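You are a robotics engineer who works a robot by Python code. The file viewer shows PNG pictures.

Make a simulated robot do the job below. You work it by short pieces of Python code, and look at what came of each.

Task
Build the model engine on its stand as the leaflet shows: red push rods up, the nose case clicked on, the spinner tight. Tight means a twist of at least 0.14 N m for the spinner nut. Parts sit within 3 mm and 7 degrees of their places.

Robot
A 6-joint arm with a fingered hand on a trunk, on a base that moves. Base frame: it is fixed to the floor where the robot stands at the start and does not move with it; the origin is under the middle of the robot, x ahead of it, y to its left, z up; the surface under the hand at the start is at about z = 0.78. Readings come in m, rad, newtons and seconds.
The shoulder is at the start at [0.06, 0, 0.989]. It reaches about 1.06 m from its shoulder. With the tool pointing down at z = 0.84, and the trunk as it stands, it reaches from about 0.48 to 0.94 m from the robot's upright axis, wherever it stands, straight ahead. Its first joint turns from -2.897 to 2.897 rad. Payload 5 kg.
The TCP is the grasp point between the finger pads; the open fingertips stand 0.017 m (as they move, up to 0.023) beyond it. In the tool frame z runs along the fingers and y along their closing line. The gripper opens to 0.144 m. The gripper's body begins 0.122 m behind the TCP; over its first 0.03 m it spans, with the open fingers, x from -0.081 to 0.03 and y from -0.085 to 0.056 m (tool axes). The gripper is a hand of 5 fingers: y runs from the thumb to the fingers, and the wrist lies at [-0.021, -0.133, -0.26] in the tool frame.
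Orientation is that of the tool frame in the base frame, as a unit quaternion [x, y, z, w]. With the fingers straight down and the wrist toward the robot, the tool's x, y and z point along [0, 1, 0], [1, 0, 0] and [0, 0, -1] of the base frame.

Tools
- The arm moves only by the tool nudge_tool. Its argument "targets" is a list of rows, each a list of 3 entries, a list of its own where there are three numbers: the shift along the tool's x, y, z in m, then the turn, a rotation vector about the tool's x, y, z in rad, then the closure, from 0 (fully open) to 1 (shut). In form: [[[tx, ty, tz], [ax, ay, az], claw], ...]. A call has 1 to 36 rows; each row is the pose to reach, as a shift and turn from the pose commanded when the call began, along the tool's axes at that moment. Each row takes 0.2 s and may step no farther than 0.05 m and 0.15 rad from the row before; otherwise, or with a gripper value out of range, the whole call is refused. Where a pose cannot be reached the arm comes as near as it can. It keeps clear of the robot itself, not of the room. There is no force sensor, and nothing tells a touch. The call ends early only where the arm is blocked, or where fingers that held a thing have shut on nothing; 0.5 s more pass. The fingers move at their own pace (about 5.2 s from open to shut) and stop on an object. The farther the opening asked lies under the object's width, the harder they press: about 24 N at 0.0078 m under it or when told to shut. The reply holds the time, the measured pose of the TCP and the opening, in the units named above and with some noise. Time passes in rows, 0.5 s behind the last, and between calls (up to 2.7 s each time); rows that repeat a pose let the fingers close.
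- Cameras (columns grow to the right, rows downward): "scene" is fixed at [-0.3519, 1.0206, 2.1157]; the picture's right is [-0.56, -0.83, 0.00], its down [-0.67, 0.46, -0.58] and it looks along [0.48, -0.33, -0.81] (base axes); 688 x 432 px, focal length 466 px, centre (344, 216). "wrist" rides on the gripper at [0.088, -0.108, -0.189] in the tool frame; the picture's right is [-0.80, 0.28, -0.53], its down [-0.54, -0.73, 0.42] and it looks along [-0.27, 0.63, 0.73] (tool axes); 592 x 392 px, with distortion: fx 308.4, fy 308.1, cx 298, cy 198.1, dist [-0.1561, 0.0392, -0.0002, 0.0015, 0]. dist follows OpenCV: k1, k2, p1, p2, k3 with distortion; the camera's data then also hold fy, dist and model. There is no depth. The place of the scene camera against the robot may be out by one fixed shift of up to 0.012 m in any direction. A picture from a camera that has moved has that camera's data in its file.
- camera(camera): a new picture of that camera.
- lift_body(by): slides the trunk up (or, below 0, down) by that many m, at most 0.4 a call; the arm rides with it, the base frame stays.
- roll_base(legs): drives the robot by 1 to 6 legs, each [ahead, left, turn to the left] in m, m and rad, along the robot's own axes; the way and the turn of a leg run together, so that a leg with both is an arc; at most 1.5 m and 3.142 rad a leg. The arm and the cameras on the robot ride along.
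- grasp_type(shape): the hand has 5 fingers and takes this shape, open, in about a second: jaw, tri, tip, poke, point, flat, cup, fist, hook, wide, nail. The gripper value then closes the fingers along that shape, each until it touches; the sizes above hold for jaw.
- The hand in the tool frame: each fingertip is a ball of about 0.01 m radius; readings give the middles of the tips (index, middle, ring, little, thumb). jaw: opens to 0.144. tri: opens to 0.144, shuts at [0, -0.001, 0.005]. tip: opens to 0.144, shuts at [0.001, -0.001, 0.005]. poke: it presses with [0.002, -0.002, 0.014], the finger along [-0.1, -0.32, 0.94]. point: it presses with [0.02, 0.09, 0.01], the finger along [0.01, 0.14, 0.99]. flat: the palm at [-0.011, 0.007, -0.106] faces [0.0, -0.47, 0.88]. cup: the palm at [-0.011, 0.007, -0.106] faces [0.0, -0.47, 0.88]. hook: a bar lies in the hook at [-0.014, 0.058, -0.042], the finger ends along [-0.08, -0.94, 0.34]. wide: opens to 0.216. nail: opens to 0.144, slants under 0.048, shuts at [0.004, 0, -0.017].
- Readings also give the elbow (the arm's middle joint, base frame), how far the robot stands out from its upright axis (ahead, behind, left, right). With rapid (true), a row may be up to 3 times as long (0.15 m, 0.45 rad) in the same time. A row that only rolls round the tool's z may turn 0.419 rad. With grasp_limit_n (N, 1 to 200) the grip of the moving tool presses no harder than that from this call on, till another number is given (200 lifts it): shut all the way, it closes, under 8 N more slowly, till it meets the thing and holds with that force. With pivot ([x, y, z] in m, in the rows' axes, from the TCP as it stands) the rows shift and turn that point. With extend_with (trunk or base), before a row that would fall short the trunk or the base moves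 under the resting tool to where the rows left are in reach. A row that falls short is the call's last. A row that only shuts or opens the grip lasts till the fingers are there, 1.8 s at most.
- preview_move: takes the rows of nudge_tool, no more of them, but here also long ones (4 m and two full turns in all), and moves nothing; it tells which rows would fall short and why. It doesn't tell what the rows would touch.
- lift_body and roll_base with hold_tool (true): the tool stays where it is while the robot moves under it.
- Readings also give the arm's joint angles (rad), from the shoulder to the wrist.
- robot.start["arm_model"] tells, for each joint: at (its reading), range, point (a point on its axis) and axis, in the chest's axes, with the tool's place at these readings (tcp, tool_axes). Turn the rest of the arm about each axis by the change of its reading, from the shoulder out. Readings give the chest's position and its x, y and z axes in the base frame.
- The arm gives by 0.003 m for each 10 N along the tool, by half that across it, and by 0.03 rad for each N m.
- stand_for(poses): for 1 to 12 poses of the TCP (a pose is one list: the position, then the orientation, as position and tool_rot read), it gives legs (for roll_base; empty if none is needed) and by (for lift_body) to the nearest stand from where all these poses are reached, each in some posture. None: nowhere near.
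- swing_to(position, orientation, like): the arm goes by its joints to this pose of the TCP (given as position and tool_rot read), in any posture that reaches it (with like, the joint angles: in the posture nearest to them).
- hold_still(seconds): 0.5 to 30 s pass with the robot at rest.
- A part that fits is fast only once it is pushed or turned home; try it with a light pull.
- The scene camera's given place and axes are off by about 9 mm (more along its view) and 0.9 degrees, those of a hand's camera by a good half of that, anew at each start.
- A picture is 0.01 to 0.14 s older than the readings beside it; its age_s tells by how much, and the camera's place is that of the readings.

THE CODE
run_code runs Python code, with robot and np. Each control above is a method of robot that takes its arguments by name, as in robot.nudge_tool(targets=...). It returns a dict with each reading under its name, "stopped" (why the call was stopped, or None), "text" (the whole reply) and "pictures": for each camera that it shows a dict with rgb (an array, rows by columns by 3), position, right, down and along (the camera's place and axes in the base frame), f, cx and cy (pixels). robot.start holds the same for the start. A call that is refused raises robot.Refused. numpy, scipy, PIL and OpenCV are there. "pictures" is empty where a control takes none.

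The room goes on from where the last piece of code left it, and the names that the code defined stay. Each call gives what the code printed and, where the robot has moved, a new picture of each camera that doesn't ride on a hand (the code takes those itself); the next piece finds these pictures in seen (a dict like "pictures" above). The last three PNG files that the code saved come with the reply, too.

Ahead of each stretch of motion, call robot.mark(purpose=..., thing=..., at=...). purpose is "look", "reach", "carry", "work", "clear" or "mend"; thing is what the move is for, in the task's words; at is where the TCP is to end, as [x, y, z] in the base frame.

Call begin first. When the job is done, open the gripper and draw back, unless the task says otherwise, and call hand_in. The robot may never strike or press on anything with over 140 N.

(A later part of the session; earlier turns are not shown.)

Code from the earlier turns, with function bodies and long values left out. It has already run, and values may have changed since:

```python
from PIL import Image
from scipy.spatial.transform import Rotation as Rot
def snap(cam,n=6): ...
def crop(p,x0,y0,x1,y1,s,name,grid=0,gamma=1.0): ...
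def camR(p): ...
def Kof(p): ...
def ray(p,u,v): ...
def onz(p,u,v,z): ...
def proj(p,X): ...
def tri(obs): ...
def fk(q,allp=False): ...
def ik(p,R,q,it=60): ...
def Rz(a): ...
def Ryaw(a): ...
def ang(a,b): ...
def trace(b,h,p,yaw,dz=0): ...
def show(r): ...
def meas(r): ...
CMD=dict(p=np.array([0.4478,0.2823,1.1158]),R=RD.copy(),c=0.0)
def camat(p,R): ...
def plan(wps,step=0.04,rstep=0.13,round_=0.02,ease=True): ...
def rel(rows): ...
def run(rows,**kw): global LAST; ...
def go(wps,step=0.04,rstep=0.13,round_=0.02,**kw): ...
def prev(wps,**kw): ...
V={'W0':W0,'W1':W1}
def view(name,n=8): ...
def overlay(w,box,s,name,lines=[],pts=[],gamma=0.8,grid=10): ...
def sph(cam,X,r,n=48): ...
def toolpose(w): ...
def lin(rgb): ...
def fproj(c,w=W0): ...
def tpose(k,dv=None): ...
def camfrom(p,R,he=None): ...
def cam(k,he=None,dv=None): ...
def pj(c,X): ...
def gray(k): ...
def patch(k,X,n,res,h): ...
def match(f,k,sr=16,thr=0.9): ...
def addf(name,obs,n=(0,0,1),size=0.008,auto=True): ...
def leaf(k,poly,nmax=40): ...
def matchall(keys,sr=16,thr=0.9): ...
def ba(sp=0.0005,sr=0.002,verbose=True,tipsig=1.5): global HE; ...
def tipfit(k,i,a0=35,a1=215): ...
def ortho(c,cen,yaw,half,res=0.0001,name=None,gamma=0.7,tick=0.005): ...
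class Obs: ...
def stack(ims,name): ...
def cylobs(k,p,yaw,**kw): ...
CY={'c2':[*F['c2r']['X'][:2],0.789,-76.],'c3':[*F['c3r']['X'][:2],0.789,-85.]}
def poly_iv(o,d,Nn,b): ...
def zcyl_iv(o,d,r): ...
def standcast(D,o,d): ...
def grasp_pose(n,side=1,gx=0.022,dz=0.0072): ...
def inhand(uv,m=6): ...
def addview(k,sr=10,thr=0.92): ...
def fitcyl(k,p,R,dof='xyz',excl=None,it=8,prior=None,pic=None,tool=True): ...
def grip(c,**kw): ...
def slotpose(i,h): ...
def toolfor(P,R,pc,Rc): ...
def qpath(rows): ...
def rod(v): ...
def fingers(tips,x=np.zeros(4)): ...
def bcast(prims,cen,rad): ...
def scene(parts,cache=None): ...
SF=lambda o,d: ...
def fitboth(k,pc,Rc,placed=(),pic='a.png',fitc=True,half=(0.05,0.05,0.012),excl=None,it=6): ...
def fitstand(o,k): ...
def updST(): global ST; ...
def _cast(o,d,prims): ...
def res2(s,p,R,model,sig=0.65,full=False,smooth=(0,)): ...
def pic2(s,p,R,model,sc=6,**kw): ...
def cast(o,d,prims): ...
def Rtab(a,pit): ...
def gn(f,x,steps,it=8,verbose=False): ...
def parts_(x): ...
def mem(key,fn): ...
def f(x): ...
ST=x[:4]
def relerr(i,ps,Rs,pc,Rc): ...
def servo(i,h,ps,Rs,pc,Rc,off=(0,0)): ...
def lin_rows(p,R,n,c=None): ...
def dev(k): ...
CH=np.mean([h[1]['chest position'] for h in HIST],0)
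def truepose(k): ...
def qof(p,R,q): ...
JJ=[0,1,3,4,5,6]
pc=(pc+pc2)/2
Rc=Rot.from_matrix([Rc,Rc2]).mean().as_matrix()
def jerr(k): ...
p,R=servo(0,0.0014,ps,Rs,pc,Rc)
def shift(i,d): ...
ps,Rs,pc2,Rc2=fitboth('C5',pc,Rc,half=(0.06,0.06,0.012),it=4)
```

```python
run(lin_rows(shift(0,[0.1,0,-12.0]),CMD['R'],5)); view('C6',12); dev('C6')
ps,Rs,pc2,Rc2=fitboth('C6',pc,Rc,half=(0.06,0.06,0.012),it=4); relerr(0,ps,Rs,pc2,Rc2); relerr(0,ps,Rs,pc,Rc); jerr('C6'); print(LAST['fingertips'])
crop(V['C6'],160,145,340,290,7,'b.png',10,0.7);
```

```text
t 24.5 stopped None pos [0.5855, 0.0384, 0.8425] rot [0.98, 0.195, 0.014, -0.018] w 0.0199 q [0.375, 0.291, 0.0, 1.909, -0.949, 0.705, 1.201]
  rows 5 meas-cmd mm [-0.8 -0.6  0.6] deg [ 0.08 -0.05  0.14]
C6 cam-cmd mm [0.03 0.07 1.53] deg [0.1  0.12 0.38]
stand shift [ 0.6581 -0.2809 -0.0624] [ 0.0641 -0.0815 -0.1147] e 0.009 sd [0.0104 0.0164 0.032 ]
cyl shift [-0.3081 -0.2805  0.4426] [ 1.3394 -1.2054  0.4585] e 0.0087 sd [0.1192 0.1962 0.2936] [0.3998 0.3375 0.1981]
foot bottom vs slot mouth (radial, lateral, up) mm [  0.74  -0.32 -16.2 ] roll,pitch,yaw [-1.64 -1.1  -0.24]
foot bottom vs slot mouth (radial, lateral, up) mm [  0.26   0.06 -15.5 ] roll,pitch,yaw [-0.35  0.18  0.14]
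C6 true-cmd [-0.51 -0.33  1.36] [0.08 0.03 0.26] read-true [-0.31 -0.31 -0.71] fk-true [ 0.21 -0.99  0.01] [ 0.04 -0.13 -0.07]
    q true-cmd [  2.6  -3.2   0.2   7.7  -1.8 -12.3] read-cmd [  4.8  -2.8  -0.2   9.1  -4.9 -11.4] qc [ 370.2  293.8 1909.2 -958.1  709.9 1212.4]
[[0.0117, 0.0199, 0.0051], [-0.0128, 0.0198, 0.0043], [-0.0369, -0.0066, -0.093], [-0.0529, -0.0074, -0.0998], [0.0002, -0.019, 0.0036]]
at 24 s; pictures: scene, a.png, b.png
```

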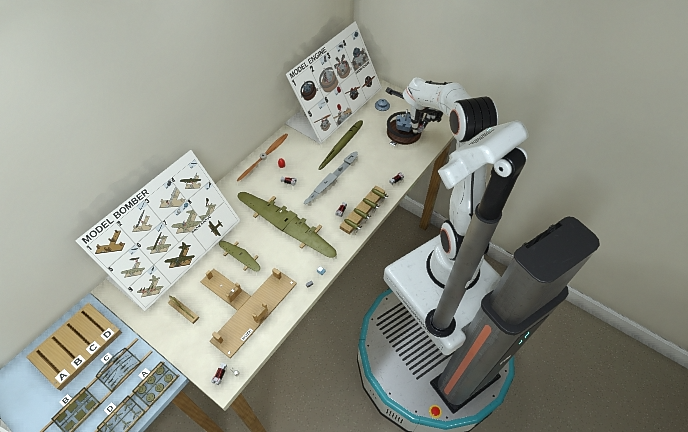

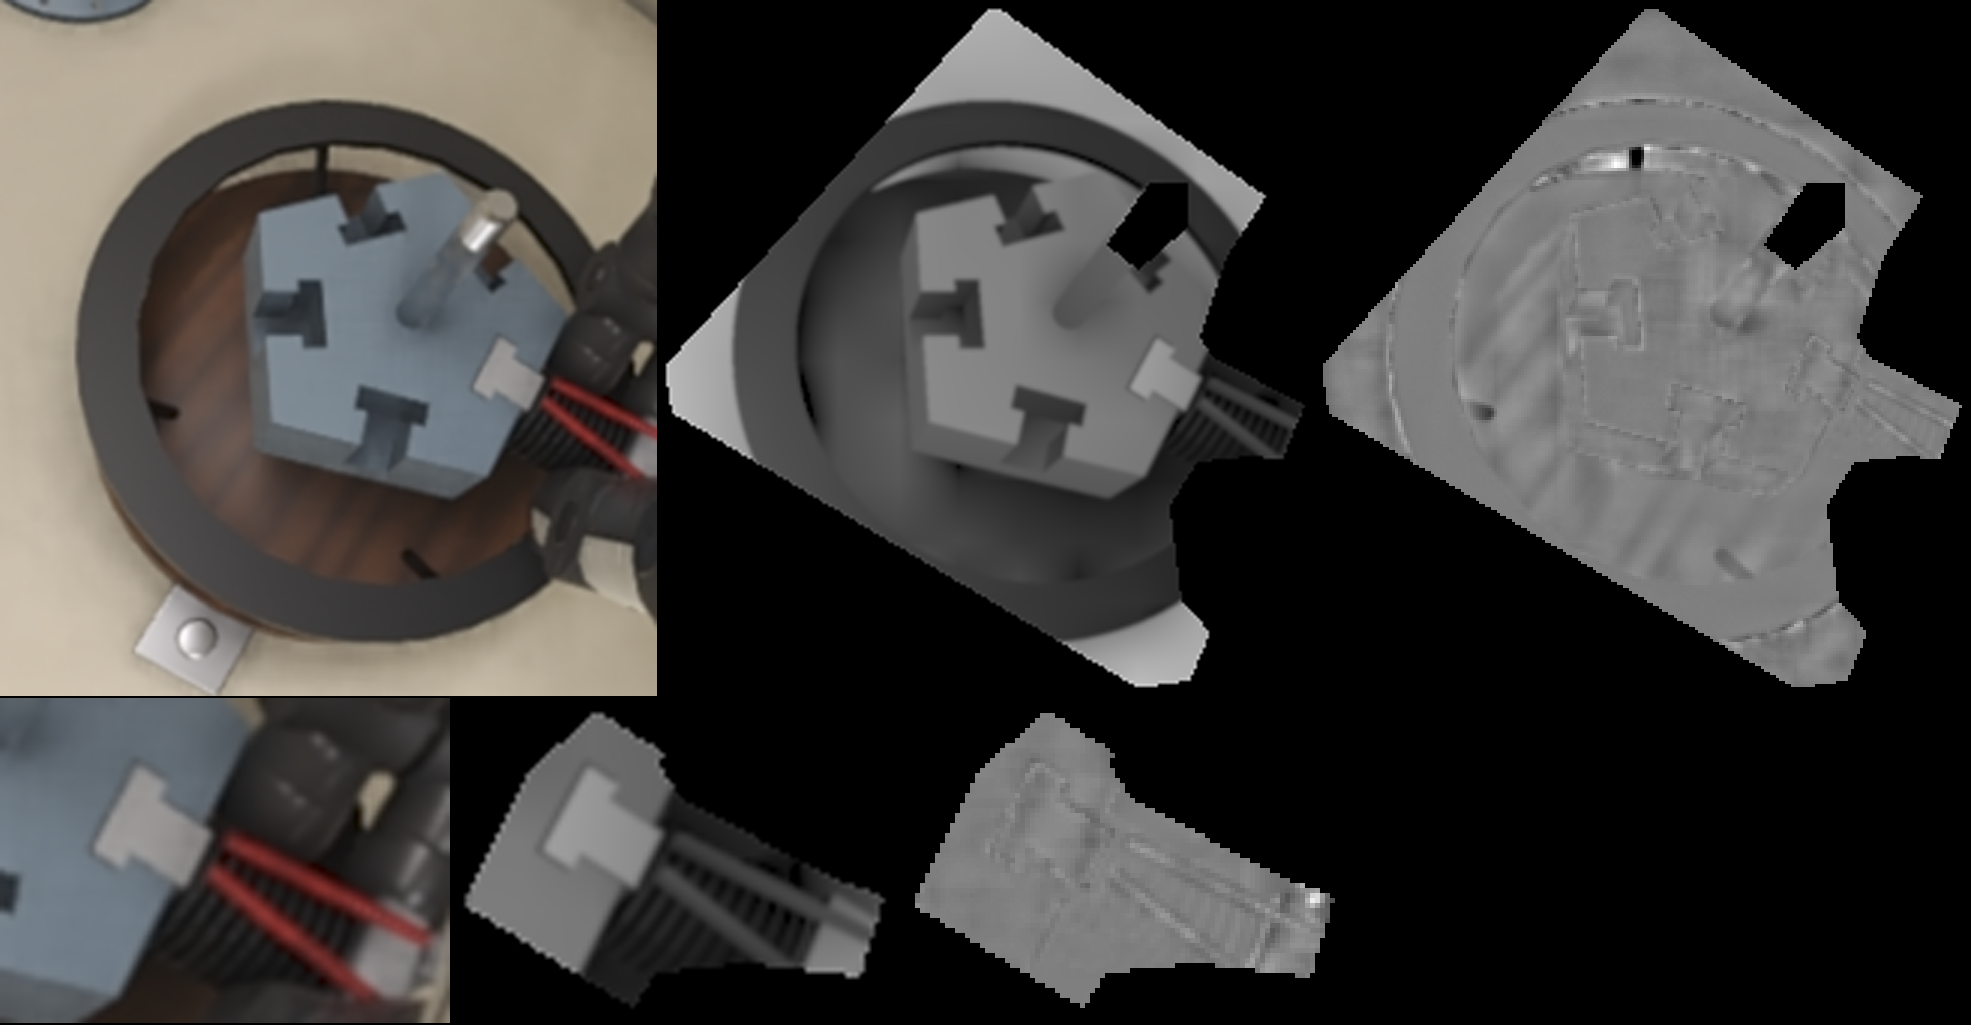

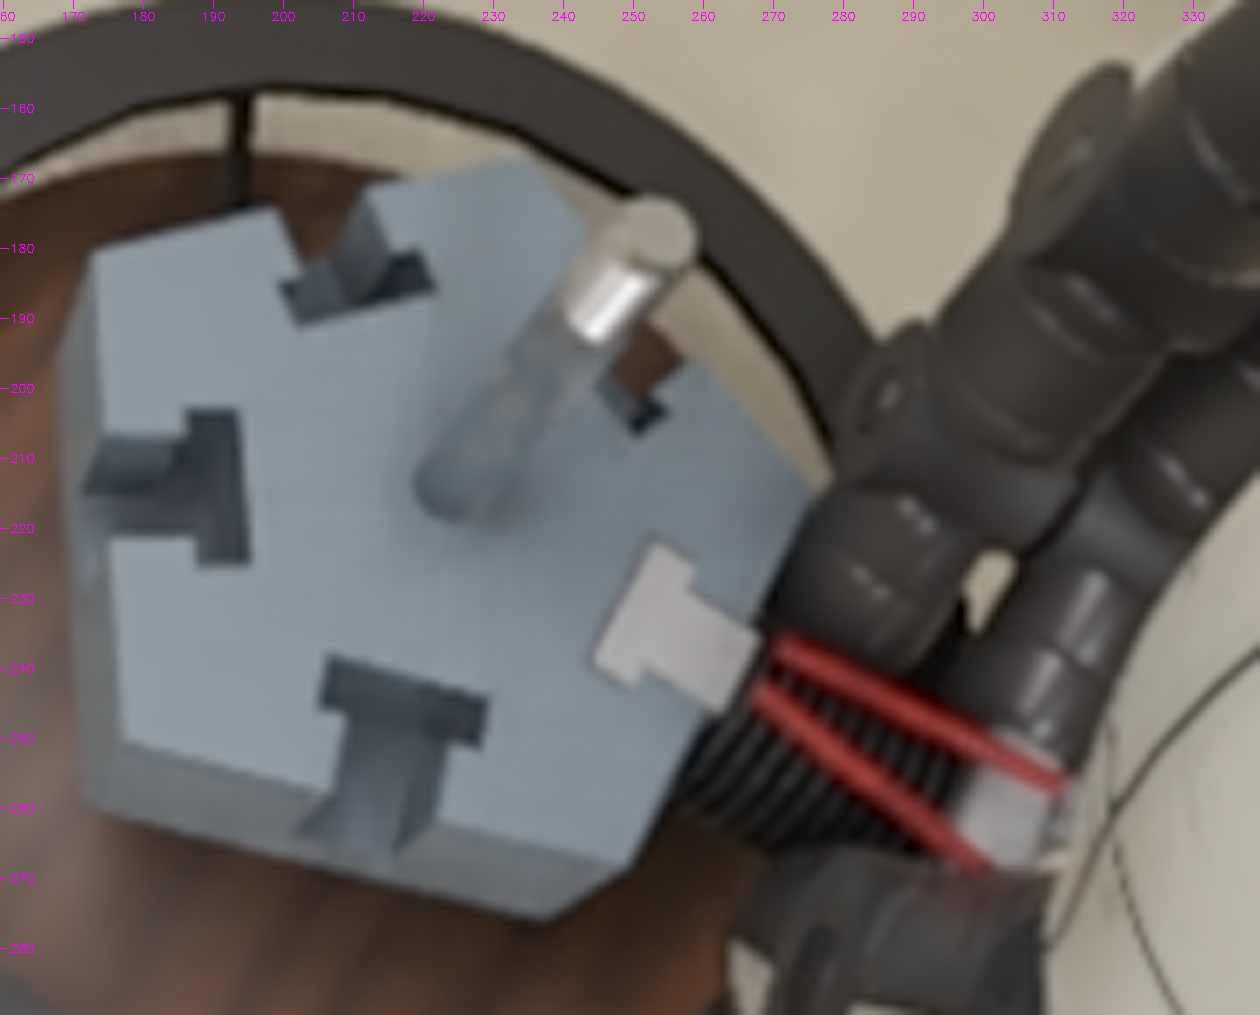

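```python
def cyl_grasp(n,side=1,gx=0.0218,dz=0.0068):
    x,y,z,a=CY[n]
    Rn=rod([0,0,2.4])@np.diag([-1.,1,-1]) if side==1 else rod([0,0,-2.4])@np.diag([1.,-1,-1])
    pn=np.array([side*gx,0.0006,dz]); return (*toolfor(np.array([x,y,z]),Rz(a),pn,Rn),pn,Rn)
def chain(*fs):
    """concatenate row lists, each planned from the end of the one before"""
    save=dict(CMD); rows=[]
    for fn in fs:
        rows+=fn(); CMD.update(p=rows[-1][0],R=rows[-1][1],c=rows[-1][2])
    CMD.update(save); return rows
robot.mark(purpose='work',thing='first cylinder',at=shift(0,[0,0,-1.5]).tolist())
run(lin_rows(shift(0,[0,0,-1.5]),CMD['R'],1))
robot.mark(purpose='clear',thing='first cylinder',at=shift(0,[0,0,75]).tolist())
run(chain(lambda:[(CMD['p'],CMD['R'],0.72)],lambda:plan([(shift(0,[2,0,30]),None,0.70),(shift(0,[8,-8,75]),None,0.70)],step=0.025))); view('C7',12)
crop(V['C7'],0,0,592,392,2,'b.png',50)
p,R,pn,Rn=cyl_grasp('c3'); print(p)
wps=[([0.53,0.12,0.93],Ryaw(-40),0.7),(p+[0,0,0.07],R,0.7),(p,R,0.7)]
rows=plan(wps,step=0.03); print(np.round(qpath(rows),2)); prev(wps,step=0.03)
```

```text
t 24.7 stopped None pos [0.5854, 0.0383, 0.8423] rot [0.98, 0.196, 0.013, -0.018] w 0.0199 q [0.375, 0.291, 0.0, 1.911, -0.951, 0.703, 1.203]
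  rows 1 meas-cmd mm [-0.9 -0.7  1.9] deg [0.06 0.06 0.25]
t 27.3 stopped None pos [0.5773, 0.0432, 0.9161] rot [0.98, 0.196, 0.013, -0.018] w 0.0422 q [0.374, 0.171, 0.0, 1.869, -0.859, 0.85, 0.995]
  rows 7 meas-cmd mm [ 1.2 -0.6  0.7] deg [0.06 0.06 0.25]
[0.4545 0.2302 0.7976]
[[ 0.37  0.15  0.    1.9  -0.85  0.83  0.98  0.  ]
 [ 0.36  0.1   0.    1.95 -0.82  0.77  0.91  0.  ]
 [ 0.36  0.03  0.    2.03 -0.76  0.7   0.8   0.  ]
 [ 0.35 -0.04  0.    2.09 -0.68  0.64  0.66  0.  ]
 [ 0.35 -0.1   0.    2.15 -0.58  0.59  0.5   0.  ]
 [ 0.36 -0.14  0.    2.21 -0.42  0.52  0.29  0.  ]
 [ 0.38 -0.17  0.    2.27 -0.22  0.46  0.03  0.  ]
 [ 0.39 -0.2   0.    2.32  0.    0.44 -0.27  0.  ]
 [ 0.41 -0.22  0.    2.37  0.23  0.44 -0.6   0.  ]
 [ 0.42 -0.24  0.    2.41  0.42  0.47 -0.9   0.  ]
 [ 0.43 -0.25  0.    2.44  0.56  0.52 -1.16  0.  ]
 [ 0.44 -0.22  0.    2.47  0.68  0.52 -1.35  0.  ]
 [ 0.44 -0.17  0.    2.5   0.85  0.45 -1.5   0.  ]
 [ 0.44 -0.12  0.    2.52  1.    0.41 -1.64  0.  ]
 [ 0.44 -0.09  0.    2.53  1.08  0.4  -1.72  0.  ]]
every row is in reach
fingertips at the last pose, as now bent (base frame): [[0.484, 0.245, 0.792], [0.487, 0.221, 0.792], [0.448, 0.192, 0.877], [0.449, 0.176, 0.886], [0.421, 0.226, 0.793]]
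at 27 s; pictures: scene, b.png
```

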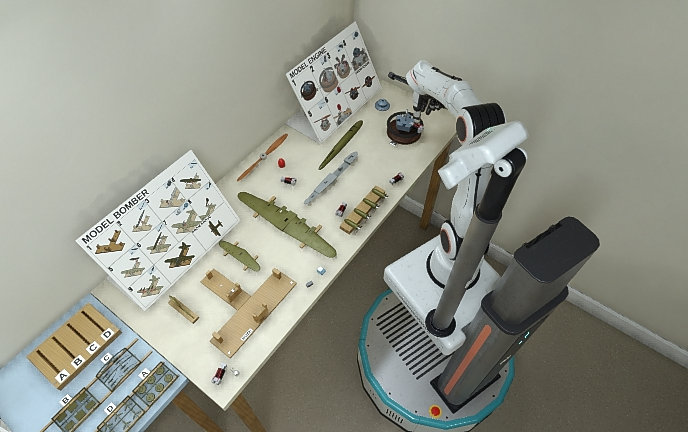

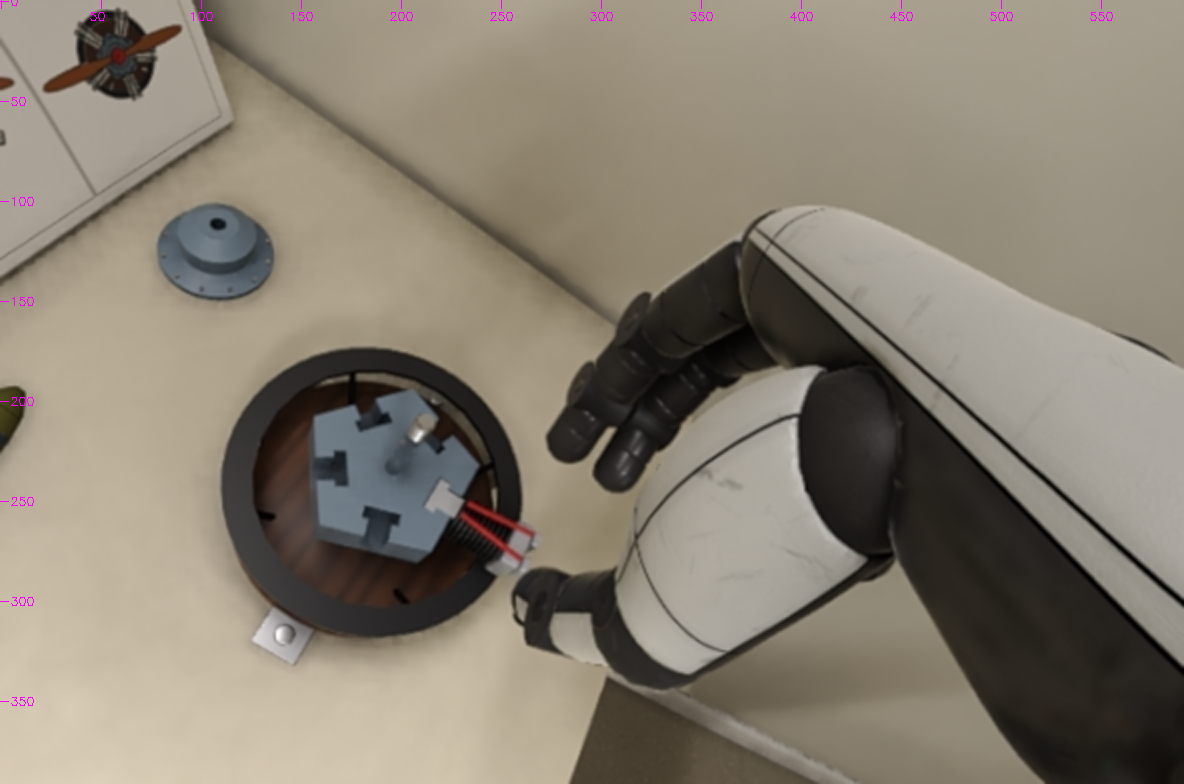

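```python
robot.mark(purpose='reach',thing='second cylinder',at=p.tolist())
rows=chain(lambda:plan([([0.53,0.12,0.93],Ryaw(-40),0.7),(p+[0,0,0.07],R,0.7),(p+[0,0,0.0005],R,0.7)],step=0.03))
run(rows); view('D1',12); dev('D1')
print('fk',fk(np.array(LAST['joint angles']))[0]+CH-p)
OPENEX=[[(250,290),(268,278),(303,278),(312,250),(330,220),(400,220),(400,350),(255,335)]]
pc,Rc=fitcyl('D1',pn,Rn,excl=OPENEX,pic='a.png')
crop(V['D1'],0,0,592,392,2,'b.png',50);
```

```text
t 31.3 stopped None pos [0.4534, 0.2272, 0.7981] rot [0.667, 0.745, -0.001, -0.001] w 0.0422 q [0.452, -0.094, 0.0, 2.524, 1.061, 0.41, -1.707]
  rows 15 meas-cmd mm [-1.1 -3.  -0. ] deg [-0.01  0.16 -0.06]
D1 cam-cmd mm [-2.83 -1.98  0.62] deg [ 0.03  0.16 -0.19]
fk [-0.0016 -0.0042  0.0013]
cyl in tool mm [24.7841  1.794   5.9556] axis [-0.9985 -0.0479 -0.0273] up [ 0.0266  0.0156 -0.9995] e 0.0115 sd [0.16 0.23 0.4 ] [0.26 0.33 0.2 ]
at 31 s; pictures: scene, a.png, b.png
```

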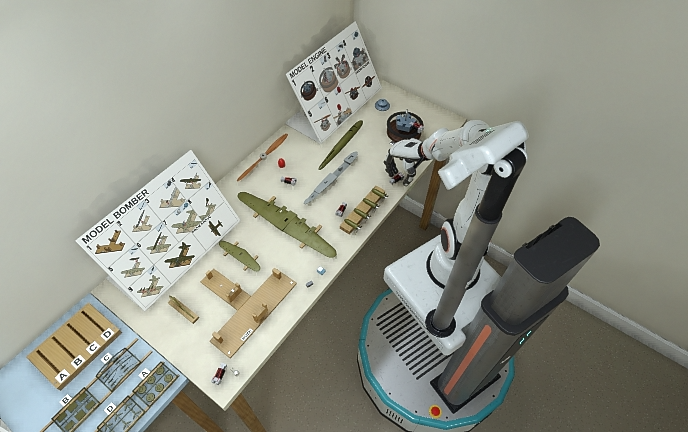

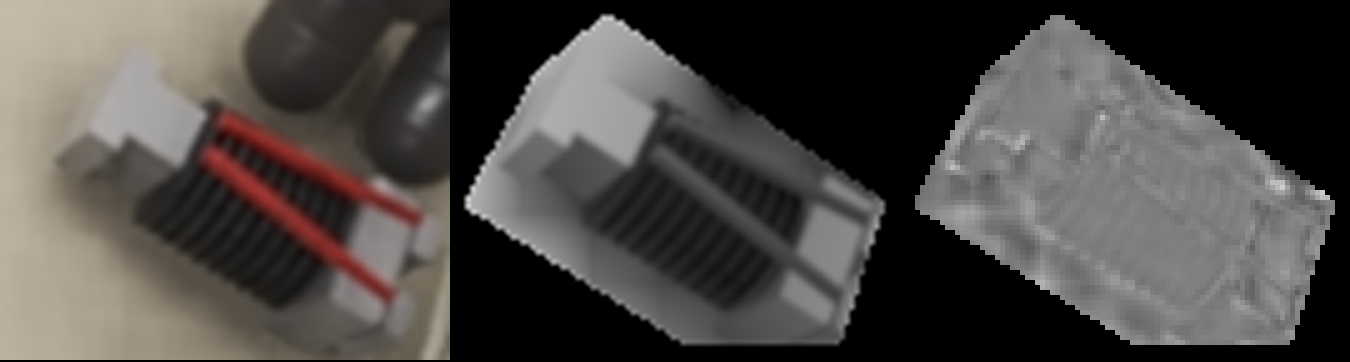

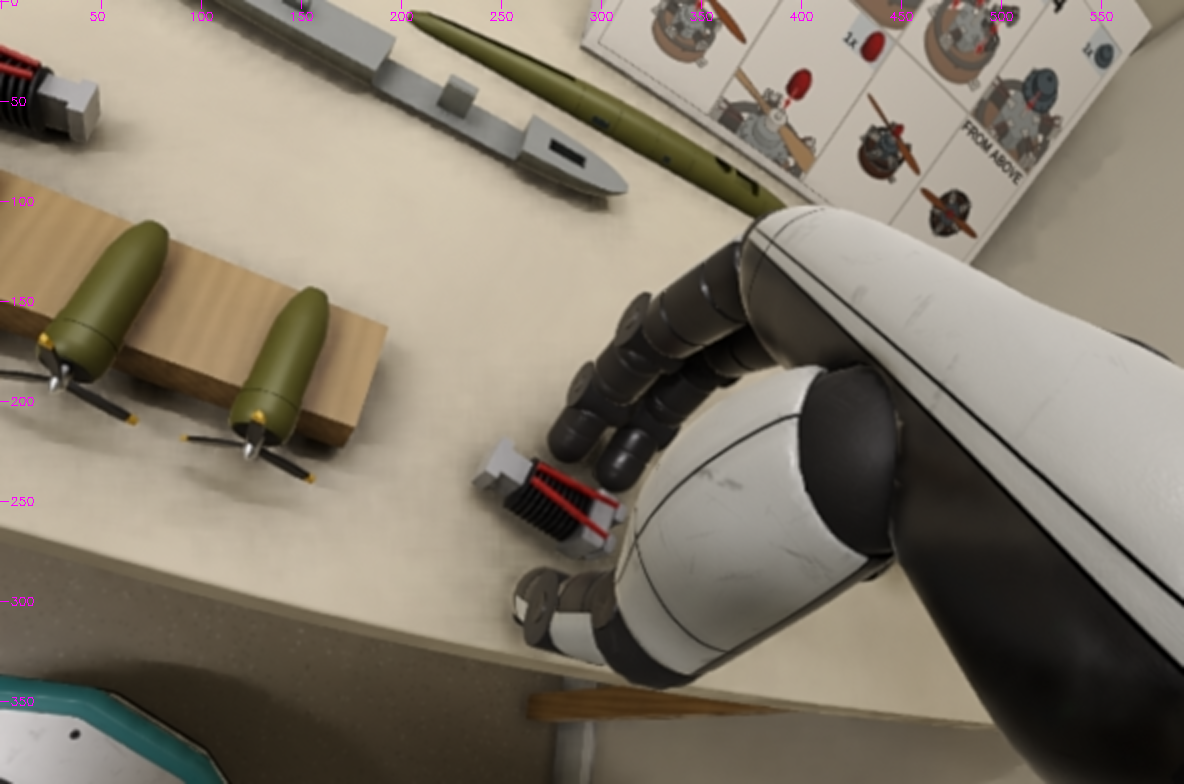

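```python
p=CMD['p']+CMD['R']@np.array([0.0024,0.0013,0])
run([(p,CMD['R'],0.73),(p,CMD['R'],1.0)]); view('D2',12); print(LAST['fingertips'])
pc,Rc=fitcyl('D2',pn,Rn,pic='a.png')
```

```text
t 33.2 stopped None pos [0.4557, 0.2314, 0.7976] rot [0.667, 0.745, -0.001, -0.001] w 0.0202 q [0.44, -0.093, 0.0, 2.524, 1.068, 0.4, -1.702]
  rows 2 meas-cmd mm [ 0.1 -1.3 -0.5] deg [-0.01  0.16 -0.06]
[[0.0112, 0.02, 0.0044], [-0.0113, 0.0187, 0.0055], [-0.0352, -0.0102, -0.0846], [-0.0513, -0.0101, -0.0935], [-0.0007, -0.0192, 0.0042]]
cyl in tool mm [21.812   0.1163  5.9604] axis [-0.9986 -0.0468 -0.0261] up [ 0.0259  0.0054 -0.9997] e 0.0108 sd [0.17 0.29 0.48] [0.37 0.37 0.21]
at 33 s; pictures: scene, a.png
```

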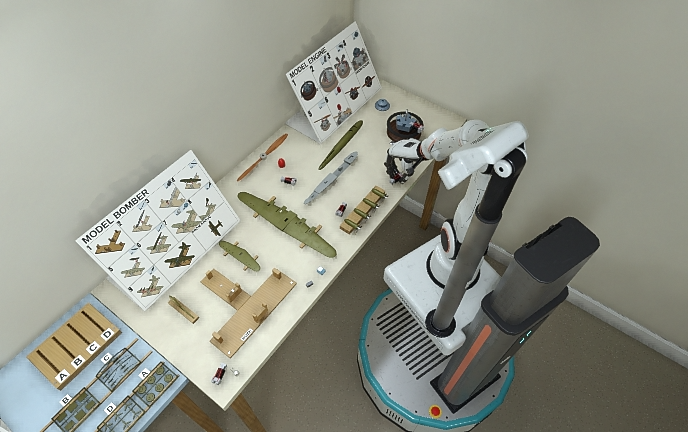

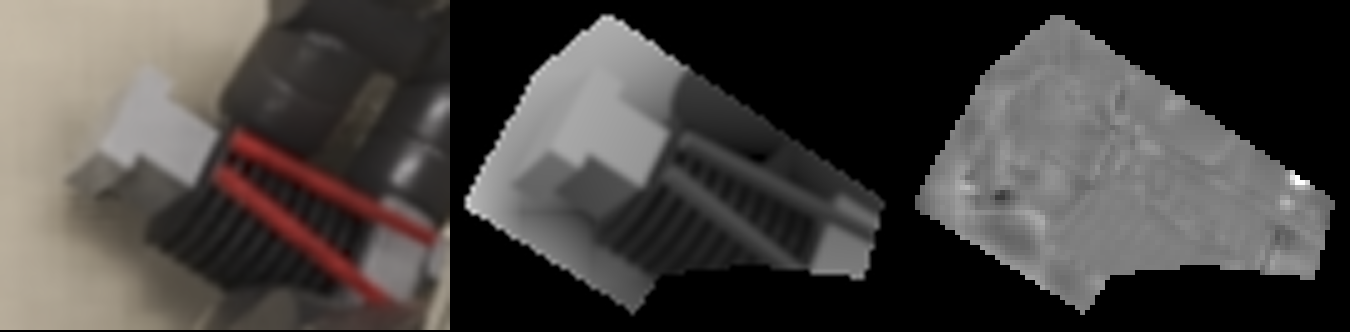

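```python
Rc=rod([-1.2,0,0])@Rc; pc=pc+[-0.0002,0.0003,0.0005]
p,R=toolfor(*slotpose(1,0.022),pc,Rc); print(p)
rows=plan([(CMD['p']+[0,0,0.05],None,1),([0.52,0.15,0.935],None,1),([p[0]-0.01,p[1],0.935],R,1),(p+[0,0,0.02],R,1),(p,R,1)],step=0.03); print(qpath(rows)[:,-1].max())
robot.mark(purpose='carry',thing='second cylinder',at=(p-[0,0,0.022]).tolist())
run(rows); view('E1',16); print(LAST['fingertips'])
ps,Rs,pc2,Rc2=fitboth('E1',pc,Rc,placed=[0],half=(0.06,0.06,0.012),it=4); relerr(1,ps,Rs,pc2,Rc2); relerr(1,ps,Rs,pc,Rc); jerr('E1')
crop(V['E1'],0,0,592,392,2,'b.png',50);
```

```text
[0.6422 0.0019 0.8643]
4.923574550369364e-06
t 37.6 stopped None pos [0.6428, 0.0007, 0.8654] rot [0.676, 0.737, 0.002, -0.014] w 0.0201 q [0.661, 0.506, 0.0, 1.538, 0.44, 0.859, -1.386]
  rows 17 meas-cmd mm [ 0.6 -1.2  1.1] deg [-0.15  0.01  0.19]
[[0.0112, 0.02, 0.0044], [-0.0113, 0.0187, 0.0055], [-0.0361, -0.0067, -0.0924], [-0.0521, -0.0071, -0.0997], [-0.0007, -0.0192, 0.0042]]
stand shift [-0.8869 -1.148   0.4931] [ 0.0919 -0.0455 -0.0106] e 0.0108 sd [0.0122 0.025  0.0516]
cyl shift [-0.1284  0.3     0.4263] [-0.072   0.3984 -0.4519] e 0.011 sd [0.1075 0.2205 0.3602] [0.3301 0.2301 0.1516]
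foot bottom vs slot mouth (radial, lateral, up) mm [-0.06 -0.14  6.67] roll,pitch,yaw [0.01 0.29 0.72]
foot bottom vs slot mouth (radial, lateral, up) mm [-0.11 -0.35  7.02] roll,pitch,yaw [-0.06 -0.12  0.28]
E1 true-cmd [-0.18  0.13  0.89] [-0.12  0.05  0.28] read-true [ 0.78 -1.33  0.21] fk-true [-0.92 -1.62 -0.13] [ 0.12 -0.01  0.  ]
    q true-cmd [-0.3 -0.7 -1.7 -3.8  4.  -2.9] read-cmd [ 3.5  1.1 -3.9 -2.8  8.5 -7.8] qc [  657.5   504.9  1541.9   442.8   850.5 -1378.2]
at 38 s; pictures: scene, a.png, b.png
```

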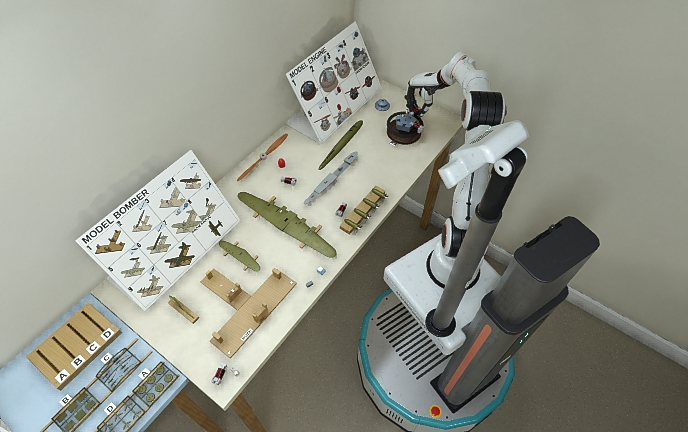

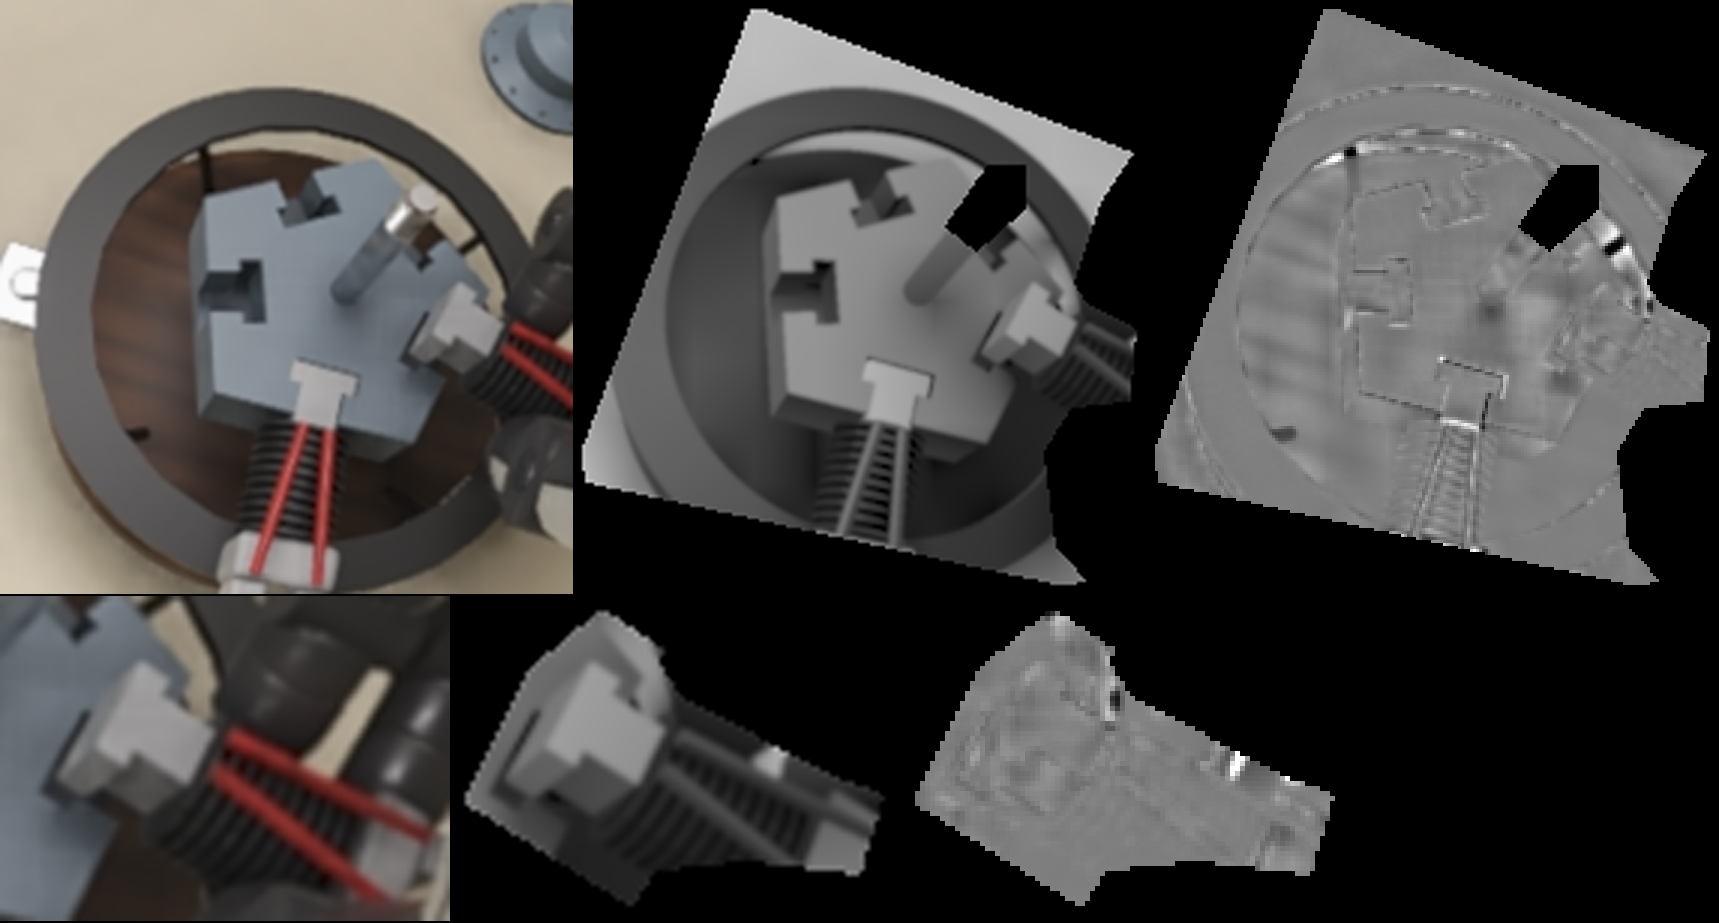

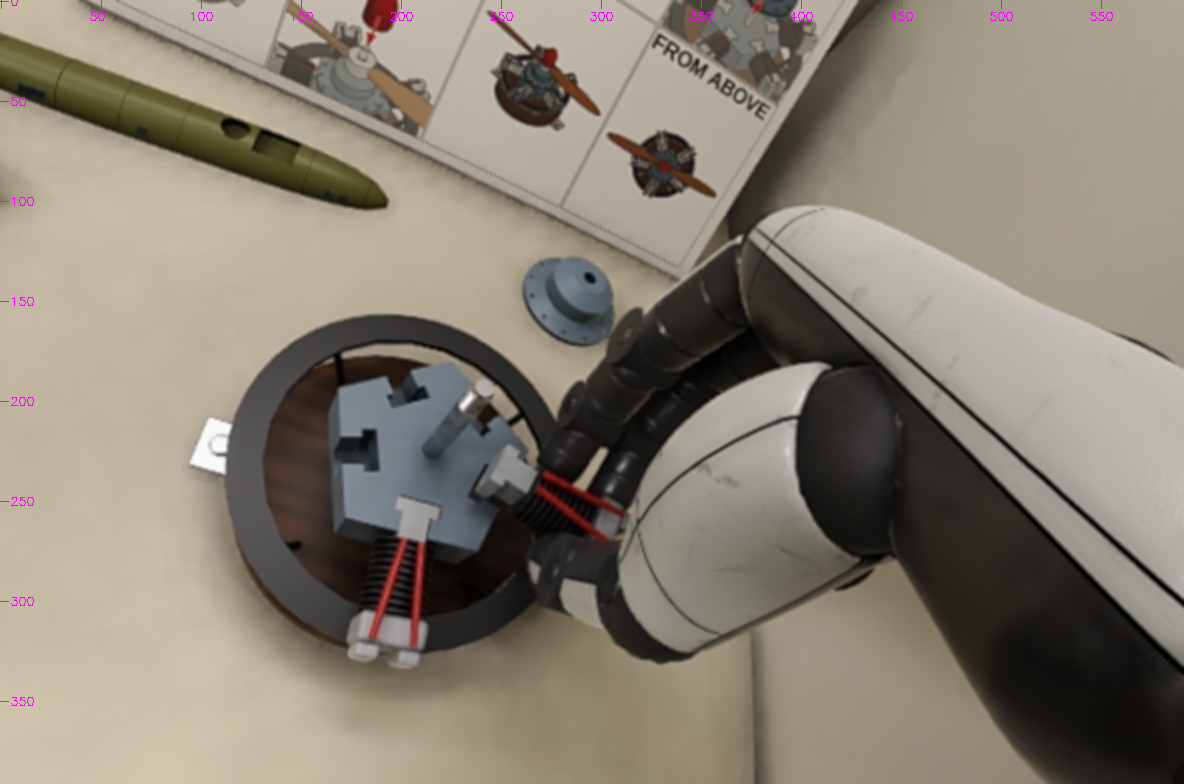

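```python
pc,Rc=pc2,Rc2
def down(i,d,fr=(0.35,0.65,0.85,1.0)):
    p=shift(i,d); a=CMD['p']; return [(np.r_[a[:2]+(p-a)[:2]*min(1,2*s),a[2]+(p-a)[2]*s],CMD['R'],CMD['c']) for s in fr]
def check(k,i,placed,**kw):
    global ps,Rs,pc2,Rc2
    view(k,16); ps,Rs,pc2,Rc2=fitboth(k,pc,Rc,placed=placed,half=(0.06,0.06,0.012),it=4,**kw); relerr(i,ps,Rs,pc2,Rc2); relerr(i,ps,Rs,pc,Rc); jerr(k)
run(down(1,[0,0.15,-8.2])); check('E2',1,[0])
```

```text
t 38.7 stopped None pos [0.642, 0.0008, 0.8559] rot [0.676, 0.737, 0.002, -0.015] w 0.0182 q [0.661, 0.517, 0.0, 1.545, 0.457, 0.841, -1.398]
  rows 4 meas-cmd mm [-0.3 -1.1 -0.2] deg [-0.07  0.1   0.19]
stand shift [-1.8359 -0.9444  0.9282] [-0.0037  0.0344  0.0609] e 0.0106 sd [0.0117 0.0268 0.0546]
cyl shift [ 0.5369 -1.0511 -0.9128] [-0.8706  0.5792  0.8992] e 0.0099 sd [0.1036 0.1686 0.2742] [0.314  0.3074 0.1763]
foot bottom vs slot mouth (radial, lateral, up) mm [-0.8  -0.62 -1.16] roll,pitch,yaw [ 0.76  0.85 -0.22]
foot bottom vs slot mouth (radial, lateral, up) mm [-0.25  0.14 -2.23] roll,pitch,yaw [-0.07  0.25  0.7 ]
E2 true-cmd [-0.06  0.34  0.21] [-0.16  0.12  0.26] read-true [-0.29 -1.45 -0.42] fk-true [-0.85 -2.45 -0.44] [ 0.08 -0.08  0.02]
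    q true-cmd [-1.4 -0.  -1.5 -5.3  2.2 -0.6] read-cmd [ 3.7  2.8 -4.1 -1.8  5.9 -8.9] qc [  657.3   514.2  1549.1   458.8   835.1 -1389.1]
at 39 s; pictures: scene, a.png
```

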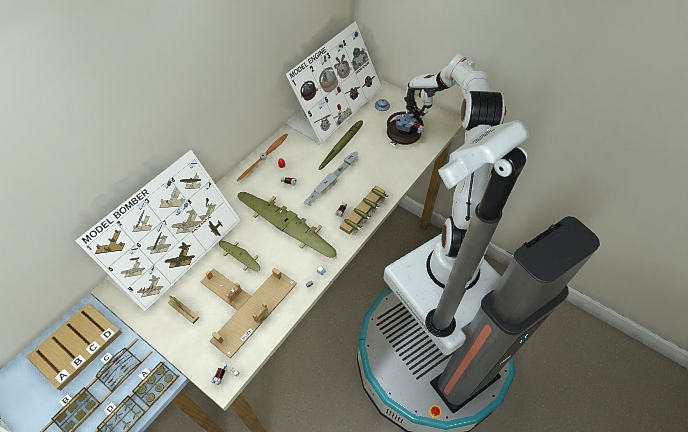

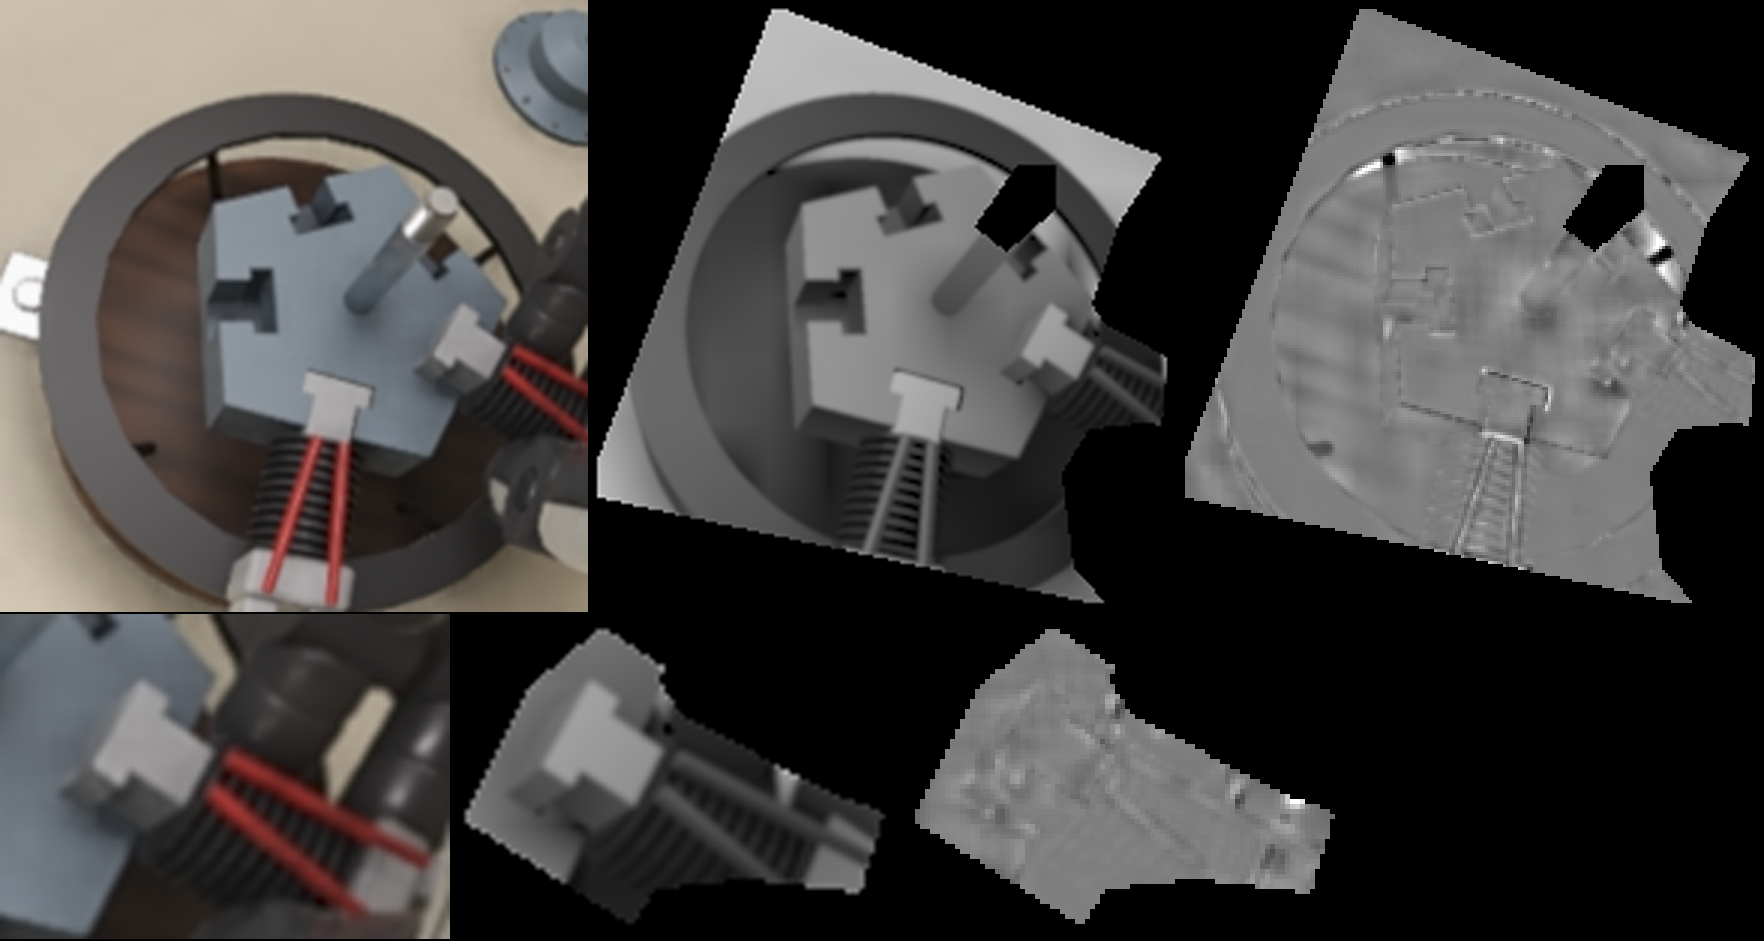

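```python
def cmp(ks,box=(228,210,318,285),s=8,name='a.png',gamma=0.7):
    ims=[crop(V[k],*box,s,None,10,gamma) for k in ks]; a,b=V[ks[-2]]['rgb'],V[ks[-1]]['rgb']
    ims.append(crop(np.clip(128+3*(b-a),0,255),*box,s,None,10,1))
    if len(ims)%2: ims.append(0*ims[0])
    Image.fromarray(np.vstack([np.hstack(ims[i:i+2]) for i in range(0,len(ims),2)])).save(name)
cmp(['C5','E1','E2']); print(LAST['fingertips'])
```

```text
[[0.0112, 0.02, 0.0044], [-0.0135, 0.0182, 0.0052], [-0.0346, -0.0064, -0.0928], [-0.0521, -0.0071, -0.0997], [0.0017, -0.0201, 0.0036]]
at 39 s; pictures: a.png
```

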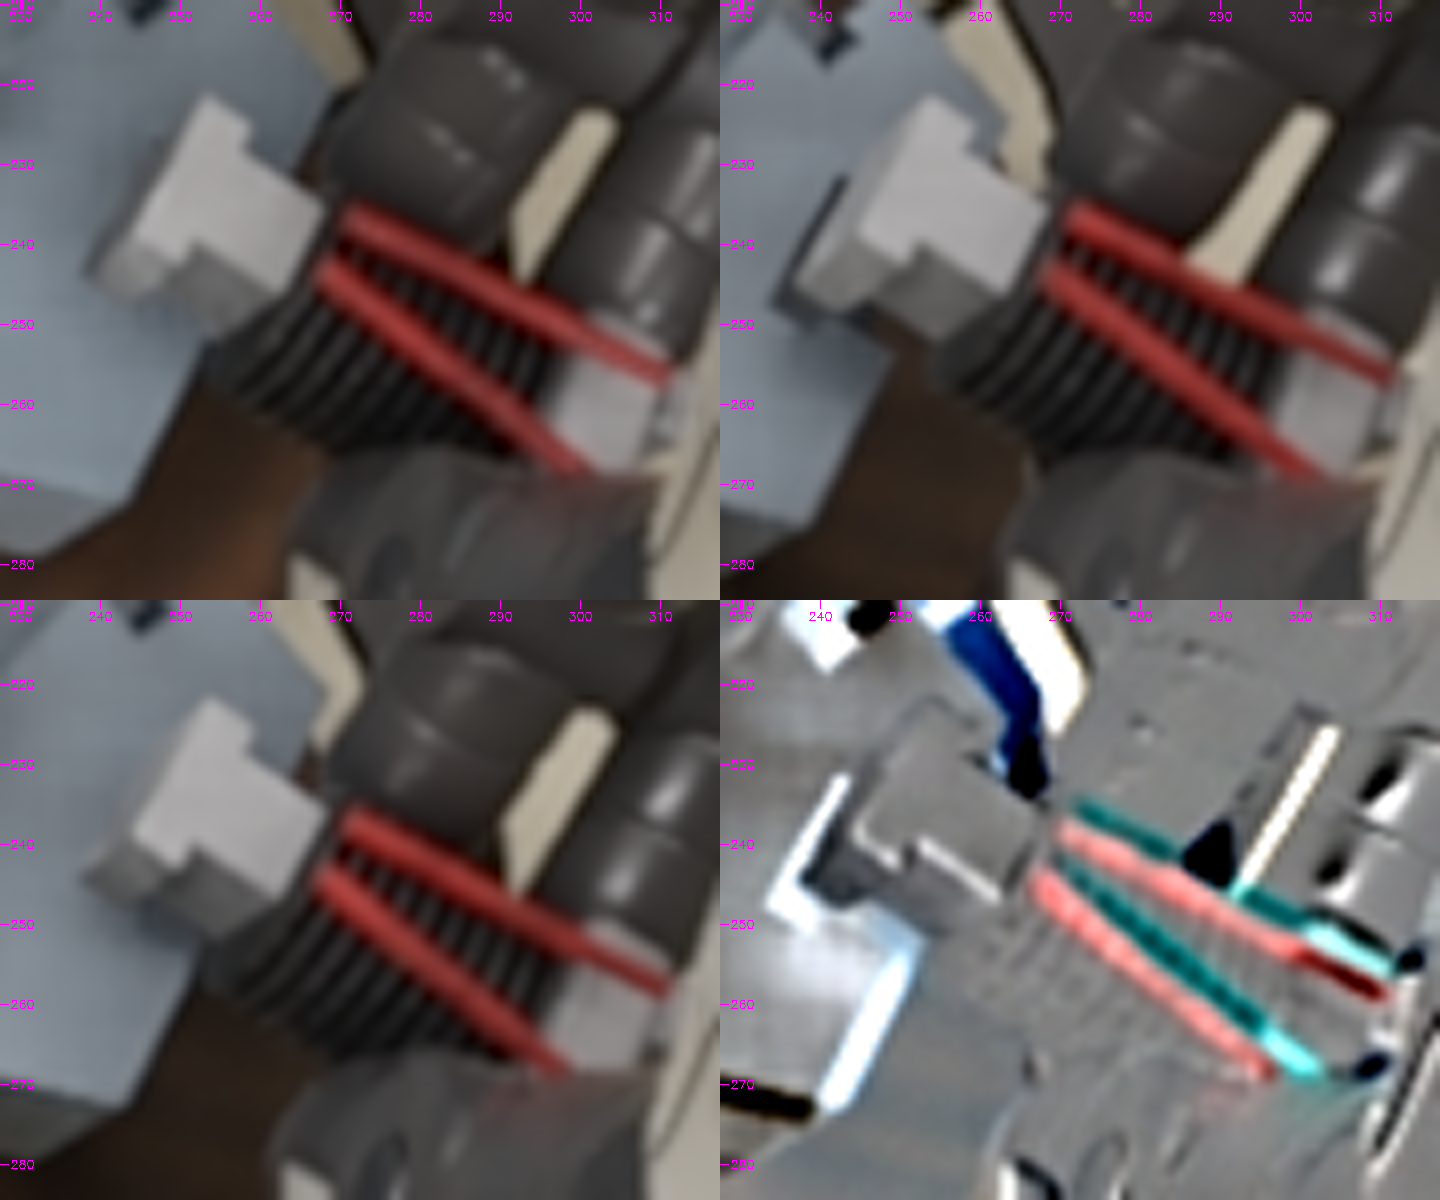

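```python
run(down(1,[0.25,0.1,-4],(0.5,1))); check('E3',1,[0]); cmp(['E1','E2','E3'],name='b.png')
```

```text
t 39.4 stopped None pos [0.6424, 0.0004, 0.8516] rot [0.676, 0.737, 0.002, -0.015] w 0.0182 q [0.661, 0.518, 0.0, 1.55, 0.464, 0.834, -1.403]
  rows 2 meas-cmd mm [-0.1 -1.3 -0.5] deg [-0.07  0.1   0.19]
stand shift [-0.5305 -0.2046  0.1415] [0.0565 0.019  0.1116] e 0.0108 sd [0.0119 0.0233 0.0466]
cyl shift [ 0.3491 -0.8595 -1.2204] [-0.8555  0.807   1.2532] e 0.0091 sd [0.1052 0.1693 0.2757] [0.3067 0.3026 0.1737]
foot bottom vs slot mouth (radial, lateral, up) mm [-0.7  -0.59 -4.23] roll,pitch,yaw [ 0.72  1.07 -0.54]
foot bottom vs slot mouth (radial, lateral, up) mm [-0.32 -0.11 -5.64] roll,pitch,yaw [-0.07  0.25  0.74]
E3 true-cmd [-0.39  0.64  0.8 ] [-0.16  0.12  0.3 ] read-true [ 0.33 -1.9  -1.3 ] fk-true [-0.9  -2.39  0.57] [ 0.01 -0.14 -0.02]
    q true-cmd [-1.4 -1.7 -0.5 -6.   3.3 -0.9] read-cmd [ 3.5 -1.4 -1.6 -2.4  5.9 -8.3] qc [  657.5   519.4  1551.6   466.4   828.1 -1394.7]
at 39 s; pictures: scene, a.png, b.png
```

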